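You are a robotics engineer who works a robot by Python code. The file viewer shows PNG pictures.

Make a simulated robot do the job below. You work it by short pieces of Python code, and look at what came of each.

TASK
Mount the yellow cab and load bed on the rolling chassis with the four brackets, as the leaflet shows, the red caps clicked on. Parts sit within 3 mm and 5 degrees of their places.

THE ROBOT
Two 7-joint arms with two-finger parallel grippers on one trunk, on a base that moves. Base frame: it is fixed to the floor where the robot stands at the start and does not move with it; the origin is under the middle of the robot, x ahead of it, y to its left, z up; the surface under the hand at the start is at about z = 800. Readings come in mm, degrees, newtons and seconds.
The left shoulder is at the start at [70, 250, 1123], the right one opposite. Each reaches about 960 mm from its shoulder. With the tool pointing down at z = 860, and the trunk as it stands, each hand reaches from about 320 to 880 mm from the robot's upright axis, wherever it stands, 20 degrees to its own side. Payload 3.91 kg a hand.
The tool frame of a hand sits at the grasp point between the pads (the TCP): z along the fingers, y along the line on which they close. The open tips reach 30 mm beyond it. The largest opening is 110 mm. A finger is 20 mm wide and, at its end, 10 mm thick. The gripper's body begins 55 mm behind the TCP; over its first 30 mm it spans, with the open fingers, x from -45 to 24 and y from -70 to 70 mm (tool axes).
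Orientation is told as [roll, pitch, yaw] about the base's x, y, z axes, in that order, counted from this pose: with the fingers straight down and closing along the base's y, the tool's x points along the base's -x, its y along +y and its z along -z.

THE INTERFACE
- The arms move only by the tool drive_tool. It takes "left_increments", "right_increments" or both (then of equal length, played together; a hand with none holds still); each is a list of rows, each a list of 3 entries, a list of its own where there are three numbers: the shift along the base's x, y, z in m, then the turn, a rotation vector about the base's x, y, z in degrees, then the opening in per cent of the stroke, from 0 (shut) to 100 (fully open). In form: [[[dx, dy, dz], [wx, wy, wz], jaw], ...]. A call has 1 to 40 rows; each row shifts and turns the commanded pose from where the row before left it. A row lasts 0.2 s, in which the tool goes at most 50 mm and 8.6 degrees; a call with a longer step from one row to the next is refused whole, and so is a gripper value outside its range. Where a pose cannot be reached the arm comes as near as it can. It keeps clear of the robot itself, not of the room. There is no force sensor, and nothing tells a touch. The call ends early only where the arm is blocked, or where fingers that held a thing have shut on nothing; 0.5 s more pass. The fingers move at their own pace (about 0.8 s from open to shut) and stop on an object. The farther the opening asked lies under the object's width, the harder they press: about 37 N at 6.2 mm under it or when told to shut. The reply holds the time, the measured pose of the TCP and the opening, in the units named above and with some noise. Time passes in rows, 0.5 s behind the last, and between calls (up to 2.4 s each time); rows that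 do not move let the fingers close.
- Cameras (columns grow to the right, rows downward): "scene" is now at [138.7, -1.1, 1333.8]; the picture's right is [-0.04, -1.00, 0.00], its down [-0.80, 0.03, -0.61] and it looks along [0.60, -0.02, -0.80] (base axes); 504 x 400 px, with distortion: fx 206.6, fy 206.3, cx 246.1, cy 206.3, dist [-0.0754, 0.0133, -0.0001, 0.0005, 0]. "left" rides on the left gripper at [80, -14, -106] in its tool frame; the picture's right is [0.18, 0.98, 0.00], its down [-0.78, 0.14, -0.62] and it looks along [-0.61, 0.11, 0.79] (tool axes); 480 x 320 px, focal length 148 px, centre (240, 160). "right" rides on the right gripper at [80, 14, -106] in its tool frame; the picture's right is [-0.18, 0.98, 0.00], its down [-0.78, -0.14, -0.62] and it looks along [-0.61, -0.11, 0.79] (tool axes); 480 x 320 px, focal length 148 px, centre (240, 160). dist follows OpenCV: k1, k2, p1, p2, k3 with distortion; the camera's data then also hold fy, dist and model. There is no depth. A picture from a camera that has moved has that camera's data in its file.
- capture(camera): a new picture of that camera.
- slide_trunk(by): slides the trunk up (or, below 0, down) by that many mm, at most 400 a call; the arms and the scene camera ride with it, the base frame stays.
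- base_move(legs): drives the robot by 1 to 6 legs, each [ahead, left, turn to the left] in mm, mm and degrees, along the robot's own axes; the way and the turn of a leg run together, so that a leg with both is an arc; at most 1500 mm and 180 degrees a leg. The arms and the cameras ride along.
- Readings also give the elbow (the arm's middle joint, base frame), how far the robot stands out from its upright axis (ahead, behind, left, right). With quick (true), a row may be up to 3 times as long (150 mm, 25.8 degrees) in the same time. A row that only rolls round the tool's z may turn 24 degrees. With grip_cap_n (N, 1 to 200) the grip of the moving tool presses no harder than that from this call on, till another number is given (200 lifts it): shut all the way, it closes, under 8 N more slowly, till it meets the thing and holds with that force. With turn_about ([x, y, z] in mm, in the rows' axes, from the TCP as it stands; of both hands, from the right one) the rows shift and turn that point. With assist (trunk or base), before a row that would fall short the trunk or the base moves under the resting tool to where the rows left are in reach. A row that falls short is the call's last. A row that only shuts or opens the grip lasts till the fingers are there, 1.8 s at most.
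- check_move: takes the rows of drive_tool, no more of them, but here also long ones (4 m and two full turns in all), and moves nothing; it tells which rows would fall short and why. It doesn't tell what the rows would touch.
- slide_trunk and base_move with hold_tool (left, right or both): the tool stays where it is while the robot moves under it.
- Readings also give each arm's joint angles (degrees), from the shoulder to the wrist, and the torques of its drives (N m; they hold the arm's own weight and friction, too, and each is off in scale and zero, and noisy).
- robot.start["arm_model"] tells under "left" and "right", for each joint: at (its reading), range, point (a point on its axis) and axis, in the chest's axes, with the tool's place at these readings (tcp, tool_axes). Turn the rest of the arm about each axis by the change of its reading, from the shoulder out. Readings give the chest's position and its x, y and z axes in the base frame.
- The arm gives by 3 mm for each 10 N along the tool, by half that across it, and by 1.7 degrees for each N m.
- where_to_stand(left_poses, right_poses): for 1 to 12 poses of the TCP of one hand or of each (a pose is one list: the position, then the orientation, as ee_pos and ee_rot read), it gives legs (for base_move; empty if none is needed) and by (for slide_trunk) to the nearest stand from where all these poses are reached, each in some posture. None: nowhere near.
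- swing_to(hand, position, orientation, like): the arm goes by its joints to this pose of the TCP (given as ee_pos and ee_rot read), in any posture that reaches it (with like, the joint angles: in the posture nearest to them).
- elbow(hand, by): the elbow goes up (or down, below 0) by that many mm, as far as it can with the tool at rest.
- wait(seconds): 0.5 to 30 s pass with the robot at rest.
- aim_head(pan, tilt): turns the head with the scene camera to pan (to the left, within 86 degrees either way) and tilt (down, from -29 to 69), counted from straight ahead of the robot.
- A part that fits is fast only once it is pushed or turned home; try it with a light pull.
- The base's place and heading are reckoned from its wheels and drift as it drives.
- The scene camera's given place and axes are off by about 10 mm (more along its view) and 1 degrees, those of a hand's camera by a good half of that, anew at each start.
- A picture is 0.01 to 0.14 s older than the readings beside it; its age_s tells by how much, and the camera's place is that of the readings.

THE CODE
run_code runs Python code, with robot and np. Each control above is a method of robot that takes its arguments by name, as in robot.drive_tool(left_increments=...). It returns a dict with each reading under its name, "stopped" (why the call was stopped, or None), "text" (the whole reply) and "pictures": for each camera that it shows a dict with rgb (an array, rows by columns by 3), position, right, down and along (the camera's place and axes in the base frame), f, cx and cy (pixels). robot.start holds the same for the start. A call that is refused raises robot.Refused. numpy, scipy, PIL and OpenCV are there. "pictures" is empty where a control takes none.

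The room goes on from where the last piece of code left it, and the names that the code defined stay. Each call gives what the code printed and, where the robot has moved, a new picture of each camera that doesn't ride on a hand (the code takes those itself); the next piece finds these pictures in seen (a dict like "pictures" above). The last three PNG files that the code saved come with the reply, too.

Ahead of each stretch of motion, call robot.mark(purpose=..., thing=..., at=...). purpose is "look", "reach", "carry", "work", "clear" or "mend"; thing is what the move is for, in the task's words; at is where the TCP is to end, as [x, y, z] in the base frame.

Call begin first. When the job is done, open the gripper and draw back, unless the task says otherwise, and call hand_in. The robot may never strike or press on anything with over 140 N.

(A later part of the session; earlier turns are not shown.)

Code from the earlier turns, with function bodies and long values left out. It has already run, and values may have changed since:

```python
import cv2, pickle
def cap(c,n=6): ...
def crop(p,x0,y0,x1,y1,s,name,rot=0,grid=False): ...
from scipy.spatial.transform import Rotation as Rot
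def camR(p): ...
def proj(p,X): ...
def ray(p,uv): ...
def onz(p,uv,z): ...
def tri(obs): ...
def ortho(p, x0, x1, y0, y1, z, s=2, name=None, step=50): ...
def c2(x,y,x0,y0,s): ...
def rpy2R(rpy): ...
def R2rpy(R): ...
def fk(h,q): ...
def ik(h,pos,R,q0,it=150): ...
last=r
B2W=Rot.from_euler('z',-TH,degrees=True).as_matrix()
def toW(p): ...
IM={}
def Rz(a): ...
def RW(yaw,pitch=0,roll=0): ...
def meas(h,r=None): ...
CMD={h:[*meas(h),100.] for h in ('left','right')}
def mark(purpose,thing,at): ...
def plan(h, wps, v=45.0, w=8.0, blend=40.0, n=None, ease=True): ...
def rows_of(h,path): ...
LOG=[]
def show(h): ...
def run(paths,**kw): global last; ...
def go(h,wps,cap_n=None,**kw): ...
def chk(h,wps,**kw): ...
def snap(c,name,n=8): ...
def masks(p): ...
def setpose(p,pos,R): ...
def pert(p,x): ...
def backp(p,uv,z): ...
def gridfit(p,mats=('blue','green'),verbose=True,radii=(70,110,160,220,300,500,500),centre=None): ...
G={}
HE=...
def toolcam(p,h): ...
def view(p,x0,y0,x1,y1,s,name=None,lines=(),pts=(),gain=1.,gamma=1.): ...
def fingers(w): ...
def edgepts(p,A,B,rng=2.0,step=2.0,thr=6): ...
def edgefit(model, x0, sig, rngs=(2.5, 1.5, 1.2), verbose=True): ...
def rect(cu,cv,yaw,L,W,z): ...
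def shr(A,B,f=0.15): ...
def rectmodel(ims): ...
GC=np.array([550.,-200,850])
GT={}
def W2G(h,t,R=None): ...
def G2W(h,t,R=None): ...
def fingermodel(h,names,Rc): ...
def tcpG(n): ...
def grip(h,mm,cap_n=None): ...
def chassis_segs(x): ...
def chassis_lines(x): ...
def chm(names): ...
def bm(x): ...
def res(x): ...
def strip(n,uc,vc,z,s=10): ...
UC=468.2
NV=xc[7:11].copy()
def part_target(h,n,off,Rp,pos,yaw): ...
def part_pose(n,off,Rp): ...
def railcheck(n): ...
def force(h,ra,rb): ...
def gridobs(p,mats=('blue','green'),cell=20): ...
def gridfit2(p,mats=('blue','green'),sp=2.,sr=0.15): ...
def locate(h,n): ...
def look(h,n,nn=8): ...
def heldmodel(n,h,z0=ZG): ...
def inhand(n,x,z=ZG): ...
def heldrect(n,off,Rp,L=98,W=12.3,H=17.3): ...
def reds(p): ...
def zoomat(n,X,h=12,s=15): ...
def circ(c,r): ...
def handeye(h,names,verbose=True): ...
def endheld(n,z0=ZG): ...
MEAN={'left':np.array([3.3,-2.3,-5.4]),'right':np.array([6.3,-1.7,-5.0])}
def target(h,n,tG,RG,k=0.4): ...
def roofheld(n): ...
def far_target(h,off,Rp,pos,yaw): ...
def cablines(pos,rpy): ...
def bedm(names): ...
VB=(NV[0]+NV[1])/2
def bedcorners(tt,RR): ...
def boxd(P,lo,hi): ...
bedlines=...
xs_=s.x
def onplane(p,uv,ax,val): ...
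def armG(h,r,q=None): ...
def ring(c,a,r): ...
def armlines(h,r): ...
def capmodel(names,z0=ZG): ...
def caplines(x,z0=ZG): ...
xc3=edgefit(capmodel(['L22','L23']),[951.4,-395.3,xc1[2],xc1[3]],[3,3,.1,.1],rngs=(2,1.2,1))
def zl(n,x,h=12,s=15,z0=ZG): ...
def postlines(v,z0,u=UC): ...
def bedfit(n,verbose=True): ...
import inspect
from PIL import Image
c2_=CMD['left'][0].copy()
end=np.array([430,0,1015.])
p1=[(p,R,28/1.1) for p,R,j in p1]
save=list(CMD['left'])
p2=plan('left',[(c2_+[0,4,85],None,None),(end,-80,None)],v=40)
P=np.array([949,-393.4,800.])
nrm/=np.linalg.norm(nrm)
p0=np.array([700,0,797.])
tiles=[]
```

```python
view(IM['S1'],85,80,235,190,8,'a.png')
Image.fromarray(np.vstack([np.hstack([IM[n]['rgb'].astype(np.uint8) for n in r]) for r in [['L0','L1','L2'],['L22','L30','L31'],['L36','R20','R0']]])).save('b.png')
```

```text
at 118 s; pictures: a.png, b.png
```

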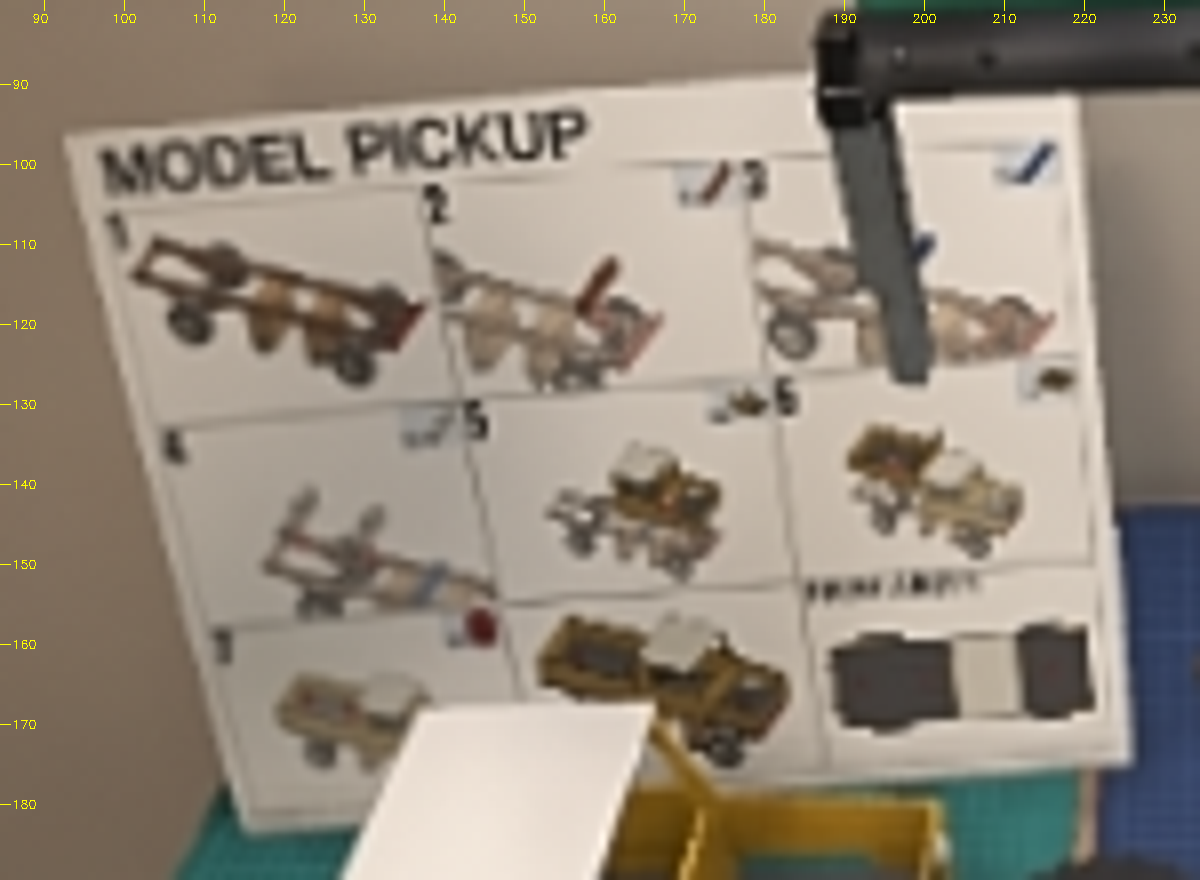

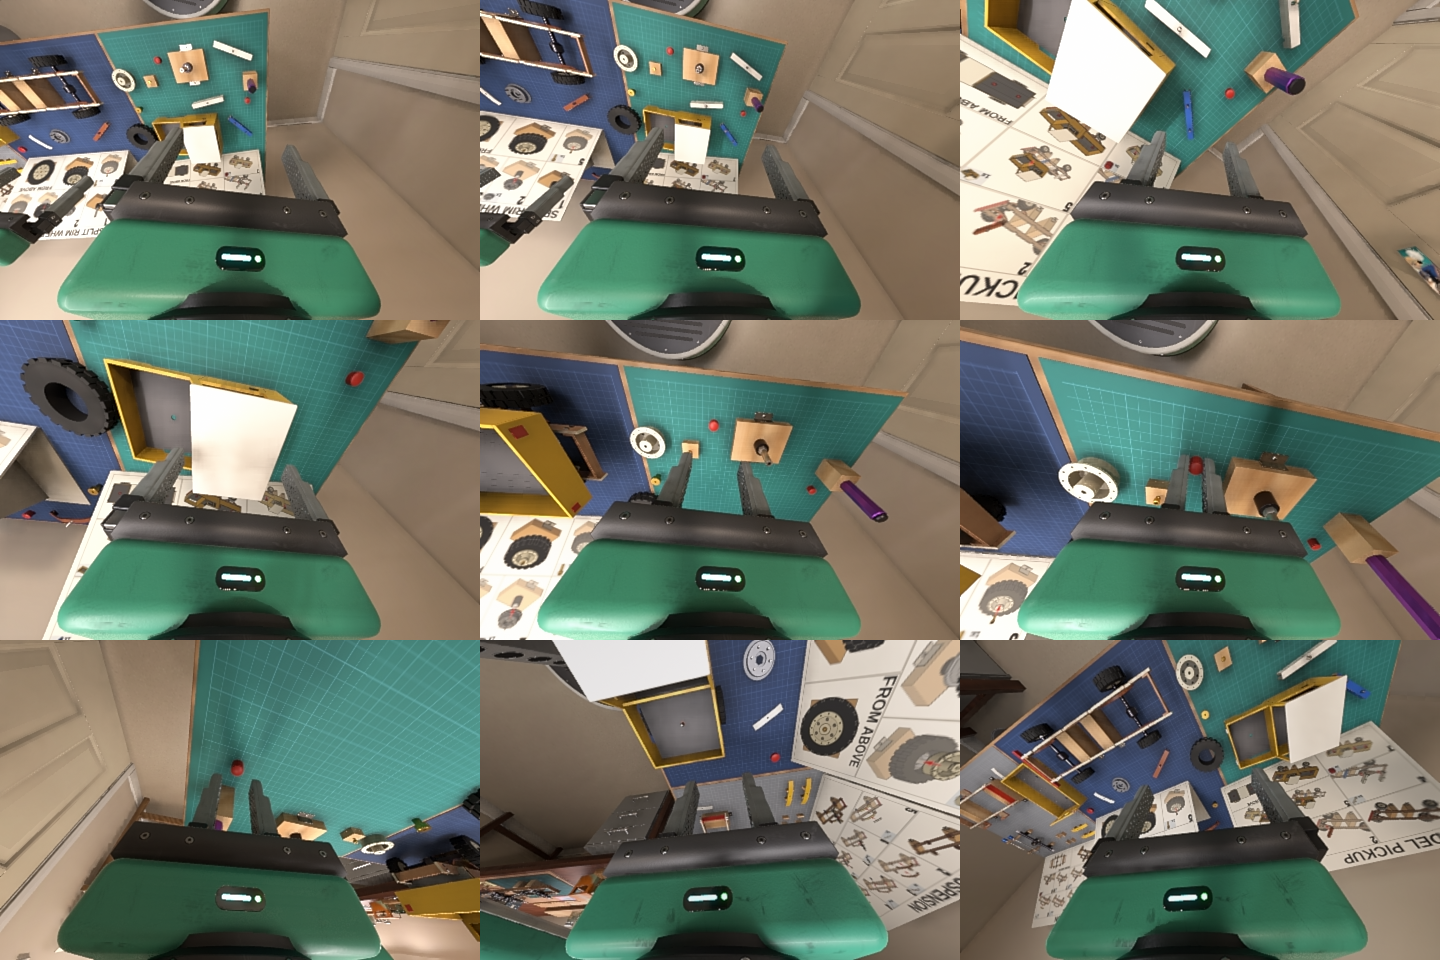

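```python
from scipy.optimize import least_squares
def Rz(a): return Rot.from_euler('z',a,degrees=True).as_matrix()
def chest_of(st):
    C=Rz(st[2]); return np.array([st[0],st[1],st[3]])+C@np.array([5.3,1.7,0])+np.array([5,-1.5,-5.4]),C
def ikq3(h,st,pos,R,q3,q0):
    c,C=chest_of(st); p=C.T@(np.array(pos,float)-c); Rc=C.T@R
    def f(x):
        q=np.r_[x[:2],q3,x[2:]]; a,Ra,_,_=fk(h,q); return np.r_[a-p,200*Rot.from_matrix(Rc@Ra.T).as_rotvec()]
    s=least_squares(f,np.delete(q0,2)); return np.r_[s.x[:2],q3,s.x[2:]],np.linalg.norm(s.fun)
def ptsG(h,st,q):
    c,C=chest_of(st); a,Ra,pts,ax=fk(h,q); return pts@C.T+c,ax@C.T
def clr(pts):
    E,Wr=pts[3][[0,2]],pts[5][[0,2]]; e=np.array([845,1060.]); d=E-Wr; t=np.clip((e-Wr)@d/(d@d),0,1)
    return np.linalg.norm(Wr+t*d-e),np.degrees(np.arctan2(d[1],-d[0]))
PG=np.array([936.5,-393.4,826.5])
for st in [(300,-198,0,1400),(260,-198,20,1400),(230,-230,35,1400),(230,-230,35,1340),(230,-230,35,1460),(200,-260,50,1400),(200,-260,50,1340),(200,-200,50,1340),(200,-140,50,1340),(230,-160,35,1340),(230,-100,35,1340)]:
    q=np.array([90,30+st[2],-120,60,-60,40,-40.]); c,C=chest_of(st); print(st,'shoulder',c+C@np.array([66,-252,0]))
    for q3 in [-90,-110,-125,-135,-145]:
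        q,e=ikq3('right',st,PG,RW(-90),q3,q); pts,ax=ptsG('right',st,q); print('   ',np.round(q),round(e,1),'elbow',np.round(pts[3]),np.round(clr(pts),1),'ax6',ax[5])
```

```text
(300, -198, 0, 1400) shoulder [ 376.3 -449.8 1394.6]
    [  56.   25.  -90.   63. -112.   64.  -47.] 0.0 elbow [ 683. -602. 1187.] [15.1 34. ] ax6 [-0.68  0.73 -0.  ]
    [  66.   24. -110.   63.  -98.   54.  -44.] 0.0 elbow [ 714. -593. 1236.] [33.3 44.6] ax6 [-0.72  0.7  -0.  ]
    [  73.   20. -125.   63.  -87.   46.  -44.] 0.0 elbow [ 736. -574. 1271.] [44.9 51.7] ax6 [-0.72  0.69 -0.  ]
    [  77.   17. -135.   63.  -77.   41.  -45.] 0.0 elbow [ 749. -554. 1293.] [51.3 55.8] ax6 [-0.71  0.71 -0.  ]
    [  80.   13. -145.   63.  -66.   36.  -48.] 0.0 elbow [ 760. -530. 1312.] [56.3 59.1] ax6 [-0.67  0.74 -0.  ]
(260, -198, 20, 1400) shoulder [ 417.61 -410.32 1394.6 ]
    [  52.   50.  -90.   73. -107.   56.  -41.] 0.0 elbow [ 722. -609. 1227.] [33.1 44.5] ax6 [-0.75  0.66 -0.  ]
    [  64.   48. -110.   73.  -98.   48.  -39.] 0.0 elbow [ 750. -593. 1266.] [47.2 53.2] ax6 [-0.78  0.63 -0.  ]
    [  72.   45. -125.   73.  -90.   41.  -38.] 0.0 elbow [ 770. -572. 1295.] [56.2 59.1] ax6 [-0.78  0.62 -0.  ]
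    [  77.   42. -135.   73.  -83.   36.  -39.] 0.0 elbow [ 783. -553. 1314.] [61.3 62.6] ax6 [-0.78  0.63 -0.  ]
    [  81.   38. -145.   73.  -74.   31.  -41.] 0.0 elbow [ 795. -528. 1331.] [65.6 65.8] ax6 [-0.76  0.65 -0.  ]
(230, -230, 35, 1400) shoulder [ 436.97 -395.64 1394.6 ]
    [  47.   64.  -90.   77. -102.   49.  -37.] 0.0 elbow [ 754. -601. 1263.] [47.8 53.6] ax6 [-0.8  0.6 -0. ]
    [  61.   63. -110.   77.  -95.   42.  -36.] 0.0 elbow [ 775. -583. 1291.] [56.9 59.6] ax6 [-0.81  0.59 -0.  ]
    [  70.   61. -125.   77.  -89.   37.  -36.] 0.0 elbow [ 791. -563. 1312.] [62.9 63.8] ax6 [-0.81  0.58 -0.  ]
    [  76.   58. -135.   77.  -84.   33.  -36.] 0.0 elbow [ 802. -546. 1326.] [66.5 66.4] ax6 [-0.81  0.59 -0.  ]
    [  81.   55. -145.   77.  -77.   28.  -37.] 0.0 elbow [ 812. -524. 1340.] [69.9 69. ] ax6 [-0.79  0.61 -0.  ]
(230, -230, 35, 1340) shoulder [ 436.97 -395.64 1334.6 ]
    [  52.   70.  -90.   86. -102.   54.  -35.] 0.0 elbow [ 750. -625. 1237.] [41.9 49.8] ax6 [-0.82  0.57 -0.  ]
    [  67.   69. -110.   86.  -97.   48.  -34.] 0.0 elbow [ 767. -610. 1264.] [51.  55.6] ax6 [-0.83  0.56 -0.  ]
    [  77.   67. -125.   86.  -93.   43.  -33.] 0.0 elbow [ 781. -595. 1286.] [57.4 59.9] ax6 [-0.84  0.55 -0.  ]
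    [  84.   64. -135.   86.  -89.   40.  -33.] 0.0 elbow [ 790. -580. 1301.] [61.5 62.8] ax6 [-0.84  0.55 -0.  ]
    [  90.   61. -145.   86.  -84.   35.  -34.] 0.0 elbow [ 801. -561. 1318.] [65.6 65.7] ax6 [-0.83  0.55 -0.  ]
(230, -230, 35, 1460) shoulder [ 436.97 -395.64 1454.6 ]
    [  43.   57.  -90.   67. -100.   44.  -41.] 0.0 elbow [ 754. -572. 1285.] [51.2 55.8] ax6 [-0.75  0.66 -0.  ]
    [  55.   56. -110.   67.  -91.   37.  -40.] 0.0 elbow [ 777. -551. 1312.] [59.9 61.6] ax6 [-0.76  0.65 -0.  ]
    [  63.   54. -125.   67.  -82.   32.  -41.] 0.0 elbow [ 794. -528. 1331.] [65.3 65.5] ax6 [-0.76  0.65 -0.  ]
    [  67.   51. -135.   67.  -75.   27.  -43.] 0.0 elbow [ 804. -509. 1342.] [68.4 67.8] ax6 [-0.74  0.68 -0.  ]
    [  72.   48. -145.   67.  -65.   23.  -46.] 0.0 elbow [ 813. -486. 1353.] [71.  69.9] ax6 [-0.69  0.72 -0.  ]
(200, -260, 50, 1400) shoulder [ 442.57 -367.77 1394.6 ]
    [ 38.  77. -90.  78. -92.  38. -38.] 0.0 elbow [ 781. -562. 1307.] [60.2 61.9] ax6 [-0.79  0.61 -0.  ]
    [  54.   76. -110.   78.  -87.   34.  -38.] 0.0 elbow [ 793. -547. 1321.] [64.3 64.8] ax6 [-0.79  0.61 -0.  ]
    [  65.   75. -125.   78.  -83.   31.  -38.] 0.0 elbow [ 802. -532. 1333.] [67.2 67. ] ax6 [-0.79  0.62 -0.  ]
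    [  72.   73. -135.   78.  -79.   28.  -39.] 0.0 elbow [ 809. -520. 1341.] [69.2 68.5] ax6 [-0.78  0.63 -0.  ]
    [  78.   71. -145.   78.  -74.   25.  -41.] 0.0 elbow [ 816. -503. 1349.] [71.3 70.1] ax6 [-0.76  0.65 -0.  ]
(200, -260, 50, 1340) shoulder [ 442.57 -367.77 1334.6 ]
    [ 43.  84. -90.  87. -93.  43. -36.] 0.0 elbow [ 774. -588. 1287.] [55.9 58.9] ax6 [-0.81  0.58 -0.  ]
    [  61.   83. -110.   87.  -91.   41.  -35.] 0.0 elbow [ 780. -580. 1296.] [58.6 60.7] ax6 [-0.82  0.58 -0.  ]
    [  74.   82. -125.   87.  -89.   39.  -35.] 0.0 elbow [ 785. -572. 1304.] [60.7 62.2] ax6 [-0.82  0.58 -0.  ]
    [  82.   81. -135.   87.  -88.   37.  -35.] 0.0 elbow [ 790. -565. 1310.] [62.4 63.4] ax6 [-0.81  0.58 -0.  ]
    [  90.   80. -145.   87.  -85.   35.  -36.] 0.0 elbow [ 795. -556. 1318.] [64.4 64.9] ax6 [-0.81  0.58 -0.  ]
(200, -200, 50, 1340) shoulder [ 442.57 -307.77 1334.6 ]
    [ 38.  88. -90.  85. -87.  39. -44.] 0.0 elbow [ 762. -547. 1305.] [55.9 58.9] ax6 [-0.72  0.69 -0.  ]
    [  57.   87. -110.   85.  -86.   38.  -44.] 0.0 elbow [ 765. -543. 1309.] [56.9 59.6] ax6 [-0.72  0.69 -0.  ]
    [  71.   87. -125.   85.  -85.   37.  -44.] 0.0 elbow [ 768. -540. 1312.] [57.8 60.2] ax6 [-0.72  0.69 -0.  ]
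    [  81.   87. -135.   85.  -84.   36.  -44.] 0.0 elbow [ 770. -537. 1314.] [58.6 60.7] ax6 [-0.72  0.7  -0.  ]
    [  90.   86. -145.   85.  -83.   35.  -44.] 0.0 elbow [ 773. -534. 1318.] [59.6 61.4] ax6 [-0.72  0.7  -0.  ]
(200, -140, 50, 1340) shoulder [ 442.57 -247.77 1334.6 ]
    [ 33.  91. -90.  82. -78.  34. -55.] 0.0 elbow [ 754. -499. 1321.] [56.2 59.1] ax6 [-0.58  0.82 -0.  ]
    [  53.   91. -110.   82.  -78.   34.  -55.] 0.0 elbow [ 753. -500. 1320.] [55.9 58.9] ax6 [-0.58  0.82 -0.  ]
    [  68.   91. -125.   82.  -78.   34.  -55.] 0.0 elbow [ 752. -501. 1320.] [55.6 58.7] ax6 [-0.58  0.81 -0.  ]
    [  79.   91. -135.   82.  -79.   35.  -54.] 0.0 elbow [ 752. -501. 1319.] [55.4 58.6] ax6 [-0.58  0.81 -0.  ]
    [  89.   91. -145.   82.  -79.   35.  -54.] 0.0 elbow [ 751. -503. 1318.] [55.  58.3] ax6 [-0.58  0.81 -0.  ]
(230, -160, 35, 1340) shoulder [ 436.97 -325.64 1334.6 ]
    [ 49.  75. -90.  85. -98.  50. -43.] 0.0 elbow [ 730. -586. 1256.] [41.  49.3] ax6 [-0.73  0.68 -0.  ]
    [  65.   75. -110.   85.  -94.   46.  -42.] 0.0 elbow [ 744. -575. 1276.] [47.7 53.5] ax6 [-0.74  0.67 -0.  ]
    [  76.   73. -125.   85.  -90.   42.  -42.] 0.0 elbow [ 756. -563. 1292.] [52.8 56.8] ax6 [-0.74  0.67 -0.  ]
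    [  83.   71. -135.   85.  -87.   39.  -42.] 0.0 elbow [ 765. -552. 1304.] [56.4 59.2] ax6 [-0.74  0.67 -0.  ]
    [  90.   69. -145.   85.  -83.   35.  -43.] 0.0 elbow [ 776. -538. 1317.] [60.2 61.9] ax6 [-0.73  0.68 -0.  ]
(230, -100, 35, 1340) shoulder [ 436.97 -265.64 1334.6 ]
    [ 46.  80. -90.  82. -93.  47. -51.] 0.0 elbow [ 715. -546. 1271.] [40.5 49. ] ax6 [-0.63  0.78 -0.  ]
    [  63.   79. -110.   82.  -89.   43.  -51.] 0.0 elbow [ 726. -538. 1285.] [45.3 52. ] ax6 [-0.63  0.78 -0.  ]
    [  75.   78. -125.   82.  -86.   40.  -51.] 0.0 elbow [ 736. -529. 1297.] [49.2 54.5] ax6 [-0.63  0.78 -0.  ]
    [  82.   76. -135.   82.  -83.   38.  -52.] 0.0 elbow [ 744. -521. 1306.] [52.1 56.4] ax6 [-0.62  0.78 -0.  ]
    [  89.   74. -145.   82.  -79.   35.  -52.] 0.0 elbow [ 753. -510. 1317.] [55.5 58.6] ax6 [-0.61  0.79 -0.  ]
at 118 s; pictures: none, as the robot has not moved
```

```python
look('left','L42'); snap('scene','S5')
view(G['L42'],0,0,480,320,3,'a.png',gamma=0.7)
```

```text
gridfit n 137 med 0.2 d [ 0.84  3.07  0.98 -0.2   0.03  0.09] sd [0.27 0.33 0.2  0.05 0.05 0.02]
L42 tcpG [ 435.49    0.05 1007.9 ] [ -0.49  -0.29 -80.1 ]
at 118 s; pictures: a.png
```

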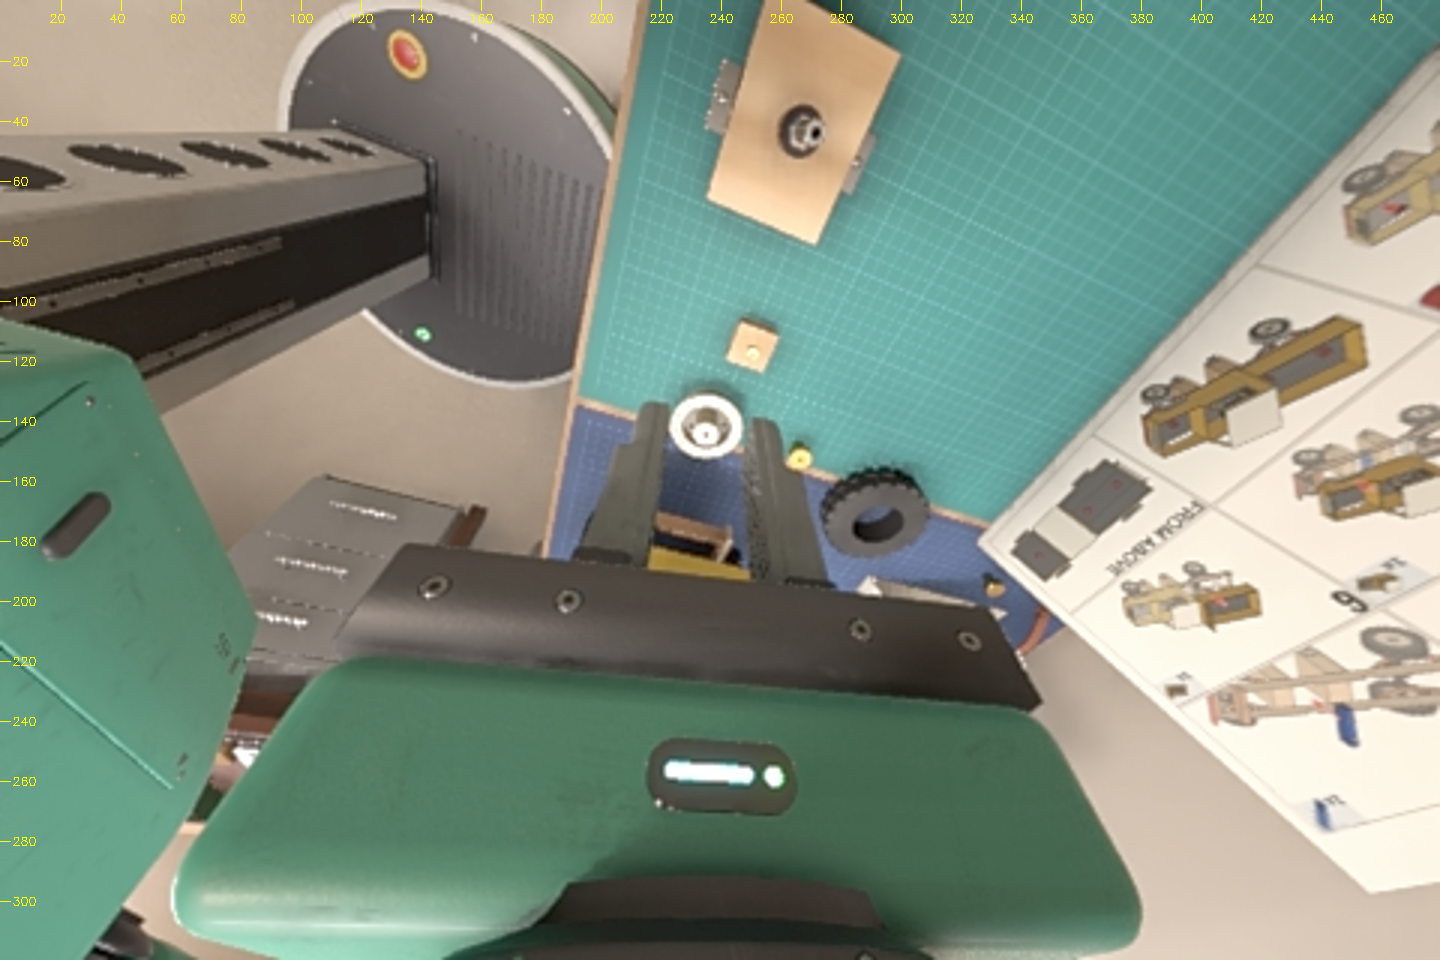

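```python
p=G['L42']
rim=[(93,40),(96,22),(106,7),(160,1),(180,14),(197,34),(190,126),(170,129),(150,125),(133,116),(121,105)]
def f(x):
    X=np.array([onz(p,a,b,x[0]) for a,b in rim]); return np.hypot(X[:,0]-x[1],X[:,1]-x[2])-285
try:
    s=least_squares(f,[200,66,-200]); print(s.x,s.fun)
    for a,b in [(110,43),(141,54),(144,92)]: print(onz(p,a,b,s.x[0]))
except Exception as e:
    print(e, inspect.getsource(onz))
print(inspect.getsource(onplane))
for a,b in [(43,118),(84,208),(0,106)]:
    print([np.round(onz(p,a,b,z)) for z in (800,850,900,950)])
print('cabinet',[np.round(onz(p,a,b,0)) for a,b in [(109,159),(153,170),(160,169)]])
def simpath(st,q,wps,h='right'):
    c,C=chest_of(st)
    for (pa,ya),(pb,yb) in zip(wps[:-1],wps[1:]):
        n=int(max(np.linalg.norm(np.array(pb)-pa)/25,abs(yb-ya)/5))+1
        for t in np.linspace(0,1,n+1)[1:]:
            P_=np.array(pa)*(1-t)+np.array(pb)*t; q,e=ik(h,C.T@(P_-c),C.T@RW(ya*(1-t)+yb*t),q,it=30)
        pts,ax=ptsG(h,st,q); print('   ',np.round(pb),np.round(q),round(e,1),'elbow',np.round(pts[3]),np.round(clr(pts),1))
    return q
for st in [(230,-230,35,1460),(230,-270,50,1460),(200,-300,60,1460),(260,-250,40,1460),(260,-250,40,1500)]:
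    q=np.array(last['right_joint angles']); c,C=chest_of(st); a,Ra,_,_=fk('right',q); P0=C@a+c; print(st,'shoulder',c+C@np.array([66,-252,0]),'hand',P0)
    simpath(st,q,[(P0,-90+st[2]),([930,-393,1150],-90),([936,-393,950],-90),(PG,-90),([930,-393,1130],-90),([750,-430,1130],-90),([468,-506,1030],-90),([468,-506,909],-90)])
```

```text
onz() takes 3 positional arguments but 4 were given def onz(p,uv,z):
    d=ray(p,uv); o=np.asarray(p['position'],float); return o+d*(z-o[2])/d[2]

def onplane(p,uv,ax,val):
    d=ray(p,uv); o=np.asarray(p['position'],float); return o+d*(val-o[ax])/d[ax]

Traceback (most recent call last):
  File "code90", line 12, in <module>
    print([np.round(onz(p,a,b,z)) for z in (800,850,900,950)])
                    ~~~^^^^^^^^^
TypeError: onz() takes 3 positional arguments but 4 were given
at 118 s; pictures: none, as the robot has not moved
```

```python
def f(x):
    X=np.array([onz(p,ab,x[0]) for ab in rim]); return np.hypot(X[:,0]-x[1],X[:,1]-x[2])-285
s=least_squares(f,[200,66,-200]); print(s.x,s.fun)
for ab in [(110,43),(141,54),(144,92)]: print(onz(p,ab,s.x[0]))
for ab in [(43,118),(84,208),(0,106)]:
    print([np.round(onz(p,ab,z)) for z in (800,850,900,950)])
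print('cabinet',[np.round(onz(p,ab,0)) for ab in [(109,159),(153,170),(160,169)]])
def simpath(st,q,wps,h='right'):
    c,C=chest_of(st)
    for (pa,ya),(pb,yb) in zip(wps[:-1],wps[1:]):
        n=int(max(np.linalg.norm(np.array(pb)-pa)/25,abs(yb-ya)/5))+1
        for t in np.linspace(0,1,n+1)[1:]:
            P_=np.array(pa)*(1-t)+np.array(pb)*t; q,e=ik(h,C.T@(P_-c),C.T@RW(ya*(1-t)+yb*t),q,it=30)
        pts,ax=ptsG(h,st,q); print('   ',np.round(pb),np.round(q),round(e,1),'elbow',np.round(pts[3]),np.round(clr(pts),1))
    return q
for st in [(230,-230,35,1460),(230,-270,50,1460),(200,-300,60,1460),(260,-250,40,1460),(260,-250,40,1500),(330,-200,20,1480),(370,-198,0,1480)]:
    q=np.array(last['right_joint angles']); c,C=chest_of(st); a,Ra,_,_=fk('right',q); P0=C@a+c; print(st,'shoulder',c+C@np.array([66,-252,0]),'hand',P0)
    simpath(st,q,[(P0,-90+st[2]),([930,-393,1150],-90),([936,-393,950],-90),(PG,-90),([930,-393,1130],-90),([750,-430,1130],-90),([468,-506,1030],-90),([468,-506,909],-90)])
```

```text
[ 276.53   72.69 -197.29] [-3.71 -2.82 -3.16  3.45  3.67 -0.28 -4.77 -4.39  2.86  6.66  1.94]
[-132.96 -121.91  276.53]
[  -4.76 -117.5   276.53]
[   2.69 -290.5   276.53]
[array([  43., -194.,  800.]), array([ 101., -150.,  850.]), array([ 159., -106.,  900.]), array([218., -62., 950.])]
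[array([  34., -569.,  800.]), array([  94., -466.,  850.]), array([ 153., -362.,  900.]), array([ 213., -259.,  950.])]
[array([ -32., -193.,  800.]), array([  38., -149.,  850.]), array([ 108., -106.,  900.]), array([178., -62., 950.])]
cabinet [array([ -470., -1184.,     0.]), array([  -70., -1189.,     0.]), array([   -3., -1150.,     0.])]
(230, -230, 35, 1460) shoulder [ 436.97 -395.64 1454.6 ] hand [ 810.98 -251.77 1392.58]
    [ 930 -393 1150] [ 63.  83. -78. 104. -97.  77. -33.] 0.0 elbow [ 715. -682. 1427.] [292.6  22. ]
    [ 936 -393  950] [  43.   70.  -77.   86. -105.   58.  -36.] 0.0 elbow [ 739. -633. 1342.] [121.   45.6]
    [ 936. -393.  826.] [  37.   57.  -79.   67. -104.   48.  -42.] 0.0 elbow [ 740. -580. 1270.] [45.8 52.3]
    [ 930 -393 1130] [ 53.  82. -70. 103. -99.  76. -34.] 0.0 elbow [ 716. -680. 1415.] [273.6  23.8]
    [ 750 -430 1130] [  30.  101.  -63.  133. -107.   60.  -15.] 0.0 elbow [ 647. -732. 1507.] [276.8  61.1]
    [ 468 -506 1030] [  13.   92. -112.  144. -164.   57.   41.] 119.0 elbow [ 661. -727. 1449.] [382.8 127.6]
    [ 468 -506  909] [ -36.   75.  -56.  129. -164.   52.   28.] 84.5 elbow [ 604. -744. 1349.] [351. 119.]
(230, -270, 50, 1460) shoulder [ 472.57 -377.77 1454.6 ] hand [ 796.6  -142.01 1392.58]
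    [ 930 -393 1150] [ 36. 104. -65. 111. -89.  61. -31.] 0.0 elbow [ 748. -660. 1521.] [292.6  44.9]
    [ 936 -393  950] [  16.   84.  -62.   93. -101.   46.  -29.] 0.0 elbow [ 792. -613. 1401.] [121.2  61.2]
    [ 936. -393.  826.] [  17.   69.  -67.   74. -102.   39.  -35.] 0.0 elbow [ 788. -573. 1305.] [61.5 62.8]
    [ 930 -393 1130] [ 16. 105. -51. 110. -87.  53. -30.] 0.0 elbow [ 764. -638. 1542.] [273.6  53.2]
    [ 750 -430 1130] [  18.  118.  -72.  138. -112.   37.   -3.] 0.0 elbow [ 719. -648. 1618.] [276.8  84. ]
    [ 468 -506 1030] [  82.  147. -147.  144. -164.   52.  -16.] 177.0 elbow [ 435. -775. 1484.] [326.9  59.2]
    [ 468 -506  909] [  97.  147. -147.  139. -164.   51.  -21.] 288.0 elbow [ 437. -772. 1396.] [273.   43.1]
(200, -300, 60, 1460) shoulder [ 457.42 -364.9  1454.6 ] hand [ 735.58  -76.45 1392.58]
    [ 930 -393 1150] [ 29. 114. -70. 108. -78.  48. -36.] 0.0 elbow [ 749. -607. 1583.] [292.6  53.4]
    [ 936 -393  950] [  7.  91. -64.  90. -87.  34. -32.] 0.0 elbow [ 809. -556. 1447.] [121.2  67.5]
    [ 936. -393.  826.] [  7.  74. -64.  71. -89.  32. -39.] 0.0 elbow [ 798. -534. 1330.] [66.2 66.2]
    [ 930 -393 1130] [ 11. 115. -62. 107. -72.  39. -38.] 0.0 elbow [ 768. -569. 1603.] [273.6  60.3]
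    [ 750 -430 1130] [  18.  124.  -81.  136. -109.   27.   -3.] 0.0 elbow [ 723. -590. 1653.] [276.8  85.3]
    [ 468 -506 1030] [  80.  147. -147.  144. -164.   49.   -7.] 179.3 elbow [ 490. -762. 1492.] [322.  69.]
    [ 468 -506  909] [  96.  147. -147.  139. -164.   50.  -13.] 292.5 elbow [ 491. -761. 1403.] [269.6  53.4]
(260, -250, 40, 1460) shoulder [ 480.51 -397.41 1454.6 ] hand [ 840.56 -221.5  1392.58]
    [ 930 -393 1150] [ 54.  91. -72. 112. -97.  73. -28.] 0.0 elbow [ 748. -695. 1452.] [292.6  31.5]
    [ 936 -393  950] [  33.   76.  -71.   94. -108.   55.  -28.] 0.0 elbow [ 779. -647. 1360.] [121.2  54.4]
    [ 936. -393.  826.] [  29.   63.  -75.   76. -109.   45.  -33.] 0.0 elbow [ 781. -599. 1283.] [57.  59.6]
    [ 930 -393 1130] [ 37.  90. -59. 111. -98.  70. -28.] 0.0 elbow [ 752. -692. 1447.] [273.6  35.4]
    [ 750 -430 1130] [  19.  108.  -62.  140. -112.   51.   -5.] 0.0 elbow [ 707. -710. 1558.] [276.8  79.9]
    [ 468 -506 1030] [  -5.   85. -104.  144. -164.   70.   51.] 176.9 elbow [ 728. -707. 1398.] [339.9 142.7]
    [ 468 -506  909] [ -39.   70.  -59.  131. -164.   58.   35.] 120.7 elbow [ 649. -737. 1327.] [321.7 130.1]
(260, -250, 40, 1500) shoulder [ 480.51 -397.41 1494.6 ] hand [ 840.56 -221.5  1432.58]
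    [ 930 -393 1150] [ 49.  89. -73. 110. -99.  68. -27.] 0.0 elbow [ 756. -688. 1481.] [292.6  38.9]
    [ 936 -393  950] [  31.   72.  -73.   89. -109.   51.  -29.] 0.0 elbow [ 781. -633. 1376.] [121.2  56.7]
    [ 936. -393.  826.] [  28.   58.  -77.   68. -107.   42.  -36.] 0.0 elbow [ 778. -577. 1297.] [58.4 60.6]
    [ 930 -393 1130] [  36.   87.  -62.  109. -101.   66.  -27.] 0.0 elbow [ 758. -684. 1471.] [273.6  41.4]
    [ 750 -430 1130] [  17.  103.  -64.  137. -119.   50.   -2.] 0.0 elbow [ 724. -707. 1564.] [276.8  84. ]
    [ 468 -506 1030] [ -26.   80.  -79.  144. -164.   65.   45.] 145.3 elbow [ 705. -719. 1413.] [366.2 142.7]
    [ 468 -506  909] [ -60.   53.  -29.  123. -164.   51.   11.] 88.4 elbow [ 524. -770. 1354.] [375.8 102.1]
(330, -200, 20, 1480) shoulder [ 487.61 -412.32 1474.6 ] hand [ 886.11 -370.16 1412.58]
    [ 930 -393 1150] [  70.   70.  -88.  112. -103.   78.  -26.] 0.0 elbow [ 753. -708. 1422.] [292.6  24.8]
    [ 936 -393  950] [  49.   58.  -86.   93. -115.   61.  -30.] 0.0 elbow [ 762. -662. 1325.] [121.1  46.8]
    [ 936. -393.  826.] [  41.   47.  -87.   73. -116.   50.  -35.] 0.0 elbow [ 762. -610. 1261.] [49.3 54.5]
    [ 930 -393 1130] [  63.   69.  -82.  111. -105.   78.  -27.] 0.0 elbow [ 750. -706. 1403.] [273.6  24.9]
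    [ 750 -430 1130] [  43.   85.  -76.  139. -118.   73.  -12.] 0.0 elbow [ 662. -770. 1437.] [276.8  53.2]
    [ 468 -506 1030] [ -25.   84.  -75.  144. -164.   64.   24.] 123.8 elbow [ 603. -791. 1416.] [397.4 123.1]
    [ 468 -506  909] [ -56.   60.  -32.  127. -164.   54.   -5.] 76.0 elbow [ 449. -787. 1340.] [376.6  84.6]
(370, -198, 0, 1480) shoulder [ 446.3 -449.8 1474.6] hand [ 835.19 -546.48 1412.58]
    [ 930 -393 1150] [  80.   43.  -98.  104. -101.   78.  -27.] 0.0 elbow [ 749. -706. 1419.] [292.6  23.6]
    [ 936 -393  950] [  59.   35.  -96.   85. -115.   66.  -33.] 0.0 elbow [ 738. -662. 1301.] [119.5  39. ]
    [ 936. -393.  826.] [  50.   26.  -97.   64. -116.   55.  -41.] 0.0 elbow [ 728. -606. 1237.] [36.8 46.7]
    [ 930 -393 1130] [  76.   42.  -96.  103. -103.   78.  -28.] 0.0 elbow [ 746. -704. 1400.] [273.6  23.5]
    [ 750 -430 1130] [  67.   59.  -95.  134. -116.   81.  -13.] 0.0 elbow [ 652. -781. 1386.] [276.8  33.9]
    [ 468 -506 1030] [ -15.   79.  -69.  144. -164.   68.   -6.] 47.6 elbow [ 429. -838. 1380.] [402.3  76.7]
    [ 468 -506  909] [ -32.   62.  -49.  127. -164.   61.  -21.] 41.0 elbow [ 354. -797. 1298.] [378.   59.7]
at 118 s; pictures: none, as the robot has not moved
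```

```python
mark('look','free room above the table, for fetching the third red cap',CMD['right'][0])
last=robot.aim_head(pan=-2,tilt=8); LOG.append({k:v for k,v in last.items() if k!='pictures'})
print(last['head pan, tilt'])
for r in LOG:
    if 'base' in r['text'][:200] and 'leg' in r['text']: print(r['text'][:300])
```

```text
[-2.0, 8.0]
at 119 s; pictures: scene
```

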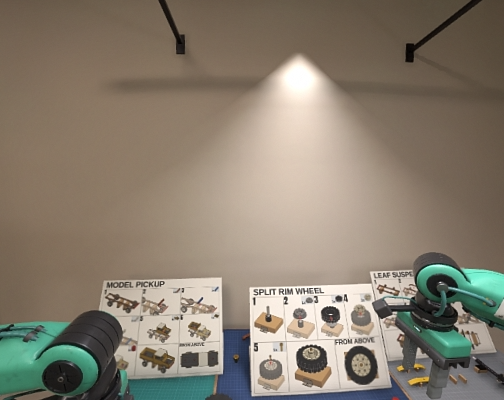

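```python
snap('scene','S6'); p=pert(IM['S6'],xs_); print(p['position'],p['along'])
for ab in [(180,44),(180,54),(410,52),(410,61),(300,50)]: print(onplane(p,ab,0,1002))
zb=onplane(p,(180,44),0,1002)[2]
for ab in [(160,0),(472,0)]: print(onz(p,ab,zb))
view(p,0,0,504,400,2,'a.png',gamma=0.8)
for r in LOG[:8]: print(r['t'],r['robot x, y, heading'],r['text'][:120].replace('\n',' '))
```

```text
[ 215.17 -203.67 1412.27] [ 0.99 -0.03 -0.12]
[1002.     11.64 1914.48]
[1002.     12.05 1878.26]
[1002.   -864.85 1913.25]
[1002.   -866.01 1879.21]
[1002.   -428.42 1896.36]
[ 811.04   13.59 1914.48]
[ 774.91 -848.66 1914.48]
4.6 [106.9, -180.8, 15.6] t: 4.6 left_ee_pos: [415.5, 267.3, 1175.0] left_ee_rot: [-0.1, 0.1, 15.4] left_width: 109.9 left_joint angles: [116.5, 6
6.1 [106.9, -180.8, 15.6] t: 6.1 left_ee_pos: [415.5, 267.4, 1175.0] left_ee_rot: [-0.1, 0.1, 15.4] left_width: 109.9 left_joint angles: [116.5, 6
7.1 [106.9, -180.8, 15.6] t: 7.1 left_ee_pos: [415.6, 267.4, 1175.1] left_ee_rot: [-0.1, 0.1, 15.4] left_width: 109.9 left_joint angles: [116.6, 6
7.8 [106.9, -180.8, 15.6] t: 7.8 left_ee_pos: [415.6, 267.5, 1175.0] left_ee_rot: [-0.1, 0.1, 15.4] left_width: 109.9 left_joint angles: [116.6, 6
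10.9 [106.8, -180.8, 15.6] t: 10.9 left_ee_pos: [416.5, 266.6, 1176.1] left_ee_rot: [0.0, 0.1, 15.4] left_width: 109.9 left_joint angles: [116.8, 6
12.2 [106.9, -180.8, 15.6] t: 12.2 left_ee_pos: [416.6, 266.9, 1175.9] left_ee_rot: [0.0, 0.1, 15.4] left_width: 109.9 left_joint angles: [116.5, 6
13.2 [106.9, -180.8, 15.6] t: 13.2 left_ee_pos: [416.4, 266.7, 1176.2] left_ee_rot: [0.0, 0.1, 15.4] left_width: 109.9 left_joint angles: [116.5, 6
14.3 [106.8, -180.8, 15.6] t: 14.3 left_ee_pos: [416.4, 266.9, 1176.1] left_ee_rot: [-0.1, 0.1, 15.4] left_width: 109.9 left_joint angles: [116.5,
at 119 s; pictures: a.png
```

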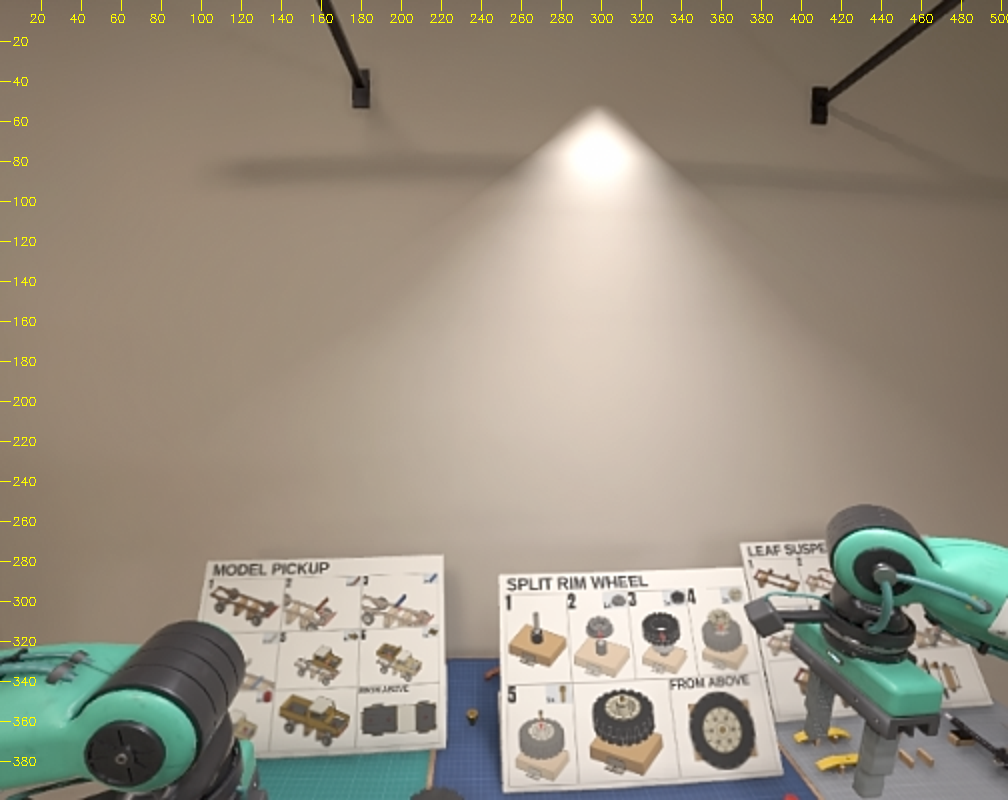

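```python
for st in [(220,-290,57,1445),(230,-300,58,1445),(230,-330,58,1445),(250,-290,52,1445),(250,-330,52,1445),(230,-260,58,1445)]:
    q=np.array(last['right_joint angles']); c,C=chest_of(st); a,Ra,pts,_=fk('right',q); P0=C@a+c; print(st,'shoulder',c+C@np.array([66,-252,0]),'hand',P0,'elbow',C@pts[3]+c)
    simpath(st,q,[(P0,-90+st[2]),([925,-393,1150],-90),([928,-393,950],-90),([928,-393,826],-90),([925,-393,1130],-90)])
print(GC)
```

```text
(220, -290, 57, 1445) shoulder [ 473.75 -368.03 1439.6 ] hand [ 766.63  -94.53 1377.58] elbow [ 864.   -443.72 1485.71]
    [ 925 -393 1150] [ 31. 114. -67. 112. -81.  52. -33.] 0.0 elbow [ 750. -628. 1566.] [291.2  52.3]
    [ 928 -393  950] [  8.  92. -63.  96. -94.  36. -26.] 0.0 elbow [ 814. -578. 1440.] [115.3  69.2]
    [ 928 -393  826] [  8.  76. -64.  78. -98.  33. -31.] 0.0 elbow [ 808. -556. 1327.] [61.7 68.9]
    [ 925 -393 1130] [ 13. 115. -59. 111. -77.  42. -34.] 0.0 elbow [ 770. -590. 1593.] [272.   60.3]
(230, -300, 58, 1445) shoulder [ 485.05 -373.67 1439.6 ] hand [ 773.11  -95.11 1377.58] elbow [ 876.56 -442.54 1485.71]
    [ 925 -393 1150] [ 31. 115. -69. 114. -82.  51. -31.] 0.0 elbow [ 761. -632. 1571.] [291.2  54.7]
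    [ 928 -393  950] [  8.  93. -63.  98. -96.  35. -23.] 0.0 elbow [ 829. -579. 1445.] [115.3  71.9]
    [ 928 -393  826] [   7.   76.  -64.   81. -100.   32.  -27.] 0.0 elbow [ 823. -559. 1330.] [64.7 71.4]
    [ 925 -393 1130] [ 13. 116. -60. 113. -78.  40. -31.] 0.0 elbow [ 782. -590. 1599.] [272.   62.8]
(230, -330, 58, 1445) shoulder [ 485.05 -403.67 1439.6 ] hand [ 773.11 -125.11 1377.58] elbow [ 876.56 -472.54 1485.71]
    [ 925 -393 1150] [ 32. 111. -66. 114. -85.  55. -26.] 0.0 elbow [ 774. -657. 1551.] [291.2  54.5]
    [ 928 -393  950] [ 10.  91. -61.  98. -99.  40. -20.] 0.0 elbow [ 830. -606. 1427.] [115.3  71.2]
    [ 928 -393  826] [  10.   75.  -64.   81. -103.   36.  -24.] 0.0 elbow [ 823. -580. 1318.] [64.1 70.9]
    [ 925 -393 1130] [ 13. 113. -55. 113. -81.  45. -26.] 0.0 elbow [ 791. -619. 1581.] [272.   62.8]
(250, -290, 52, 1445) shoulder [ 496.14 -389.41 1439.6 ] hand [ 811.74 -142.49 1377.58] elbow [ 878.3  -498.83 1485.71]
    [ 925 -393 1150] [ 35. 108. -65. 116. -89.  59. -26.] 0.0 elbow [ 767. -670. 1529.] [291.2  50.2]
    [ 928 -393  950] [  13.   88.  -61.  100. -104.   44.  -21.] 0.0 elbow [ 821. -622. 1411.] [115.3  68.3]
    [ 928 -393  826] [  13.   73.  -65.   83. -108.   39.  -25.] 0.0 elbow [ 816. -591. 1309.] [61.9 69.1]
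    [ 925 -393 1130] [ 14. 110. -52. 115. -86.  49. -26.] 0.0 elbow [ 785. -638. 1560.] [272.   59.8]
(250, -330, 52, 1445) shoulder [ 496.14 -429.41 1439.6 ] hand [ 811.74 -182.49 1377.58] elbow [ 878.3  -538.83 1485.71]
    [ 925 -393 1150] [ 42. 102. -66. 116. -92.  66. -21.] 0.0 elbow [ 785. -701. 1491.] [291.2  47.2]
    [ 928 -393  950] [  19.   84.  -63.  100. -106.   49.  -18.] 0.0 elbow [ 825. -650. 1386.] [115.3  67.3]
    [ 928 -393  826] [  18.   70.  -68.   82. -110.   42.  -22.] 0.0 elbow [ 821. -612. 1295.] [61.8 69. ]
    [ 925 -393 1130] [ 19. 103. -49. 115. -91.  58. -20.] 0.0 elbow [ 798. -681. 1515.] [272.  57.]
(230, -260, 58, 1445) shoulder [ 485.05 -333.67 1439.6 ] hand [ 773.11  -55.11 1377.58] elbow [ 876.56 -402.54 1485.71]
    [ 925 -393 1150] [ 32. 118. -74. 114. -79.  47. -37.] 0.0 elbow [ 744. -600. 1589.] [291.2  54. ]
    [ 928 -393  950] [  5.  96. -67.  97. -91.  29. -28.] 0.0 elbow [ 827. -541. 1464.] [115.3  72.6]
    [ 928 -393  826] [  4.  79. -66.  80. -95.  28. -32.] 0.0 elbow [ 822. -527. 1345.] [65.6 72.2]
    [ 925 -393 1130] [ 13. 119. -66. 113. -72.  36. -39.] 0.0 elbow [ 770. -551. 1617.] [272.   62.5]
[ 550. -200.  850.]
at 119 s; pictures: none, as the robot has not moved
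```

```python
def leg(uv,hd,r=None):
    r=r or last; x,y,h0=r['robot x, y, heading']; cur=(B2W@np.array([x,y,0.])); h0=h0-15.2
    D=Rz(-h0)@(np.array([uv[0],uv[1],0.])-cur); th=hd-h0; k=1 if abs(th)<1e-3 else np.radians(th/2)/np.sin(np.radians(th/2))
    V=Rz(-th/2)@D*k; return [round(float(V[0]),1),round(float(V[1]),1),round(float(th),1)]
def lg(r):
    global last
    last=r; LOG.append({k:v for k,v in r.items() if k!='pictures'})
    x,y,h0=r['robot x, y, heading']; print('t',r['t'],'stopped',r['stopped'],'axis',B2W@np.array([x,y,0.]),h0-15.2,'chest',B2W@np.array(r['chest position']))
    for h in('left','right'): print('  ',h,meas(h)[0],R2rpy(meas(h)[1]),'elbow',B2W@np.array(r[h+'_elbow']),r[h+'_joint angles'])
L=leg((235,-290),57); print(L)
mark('reach','third red cap behind the leaflet',[930,-392,832])
lg(robot.slide_trunk(by=322))
if not last['stopped']:
    lg(robot.base_move(legs=[L]))
    lg(robot.aim_head(pan=-62,tilt=45))
```

```text
[120.0, -169.6, 56.6]
t 123.3 stopped None axis [  55.66 -202.48    0.  ] 0.40000000000000036 chest [  62.03 -200.37 1444.4 ]
   left [ 430.68   -1.47 1334.6 ] [ -0.4  -0.1 -80.2] elbow [ 369.63  366.92 1501.9 ] [103.1, 54.5, -87.9, 137.9, 104.7, -92.6, 3.6]
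   right [ 521.94 -546.26 1377.9 ] [  0.4  -0.2 -89.9] elbow [ 279.82 -819.53 1488.5 ] [106.4, 70.0, -88.1, 120.5, -76.8, 101.8, -38.0]
t 126.5 stopped None axis [ 235.53 -289.9     0.  ] 57.8 chest [ 239.73 -285.13 1443.7 ]
   left [ 273.74  132.98 1335.6 ] [ -0.3  -0.3 -23. ] elbow [ -71.12  277.56 1502.5 ] [103.2, 54.6, -87.7, 137.8, 104.9, -92.7, 3.4]
   right [ 779.82  -87.21 1380.8 ] [  0.4  -0.3 -32.8] elbow [ 877.35 -439.92 1490.3 ] [106.5, 70.0, -88.0, 120.5, -76.7, 101.9, -37.9]
t 128.2 stopped None axis [ 235.44 -289.87    0.  ] 57.7 chest [ 240.84 -285.22 1445.6 ]
   left [ 274.15  135.25 1334.8 ] [ -0.3  -0.3 -23. ] elbow [ -71.12  277.56 1502.5 ] [103.2, 54.6, -87.8, 137.8, 104.9, -92.7, 3.4]
   right [ 780.78  -88.61 1379.4 ] [  0.3  -0.3 -32.8] elbow [ 877.35 -439.92 1490.3 ] [106.5, 70.0, -88.0, 120.5, -76.7, 101.9, -38.0]
at 128 s; pictures: scene
```

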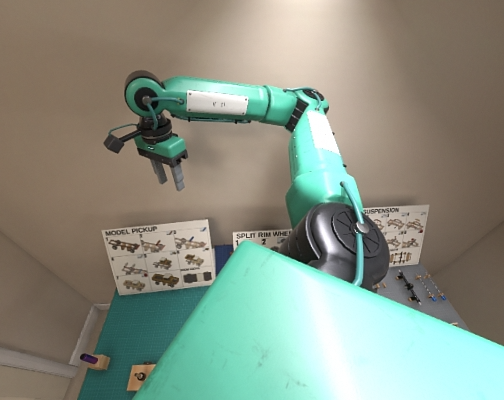

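```python
for h in('left','right'):
    ms=[meas(h,r) for r in LOG[-2:]]
    CMD[h][0]=np.mean([m[0] for m in ms],0); CMD[h][1]=ms[-1][1]
GT0={h:GT[h] for h in GT}; MEAN0=dict(MEAN)
snap('right','R21'); p=IM['R21']; t,R=W2G('right',*p['tcp']); c,Rc=HE['right']; q=setpose(p,t+R@c,Rc@R.T); q['cx'],q['cy']=239.5,159.5; G['R21']=q
TL=list(cablines(np.array([UC,NV[3],872]),[0,0,0]))+list(bedlines(np.array([UC,VB,880]),[0,0,-90]))
view(q,0,0,480,320,3,'a.png',gamma=0.8)
view(q,60,0,260,140,6,'b.png',lines=TL,gamma=0.8)
```

```text
at 128 s; pictures: a.png, b.png
```

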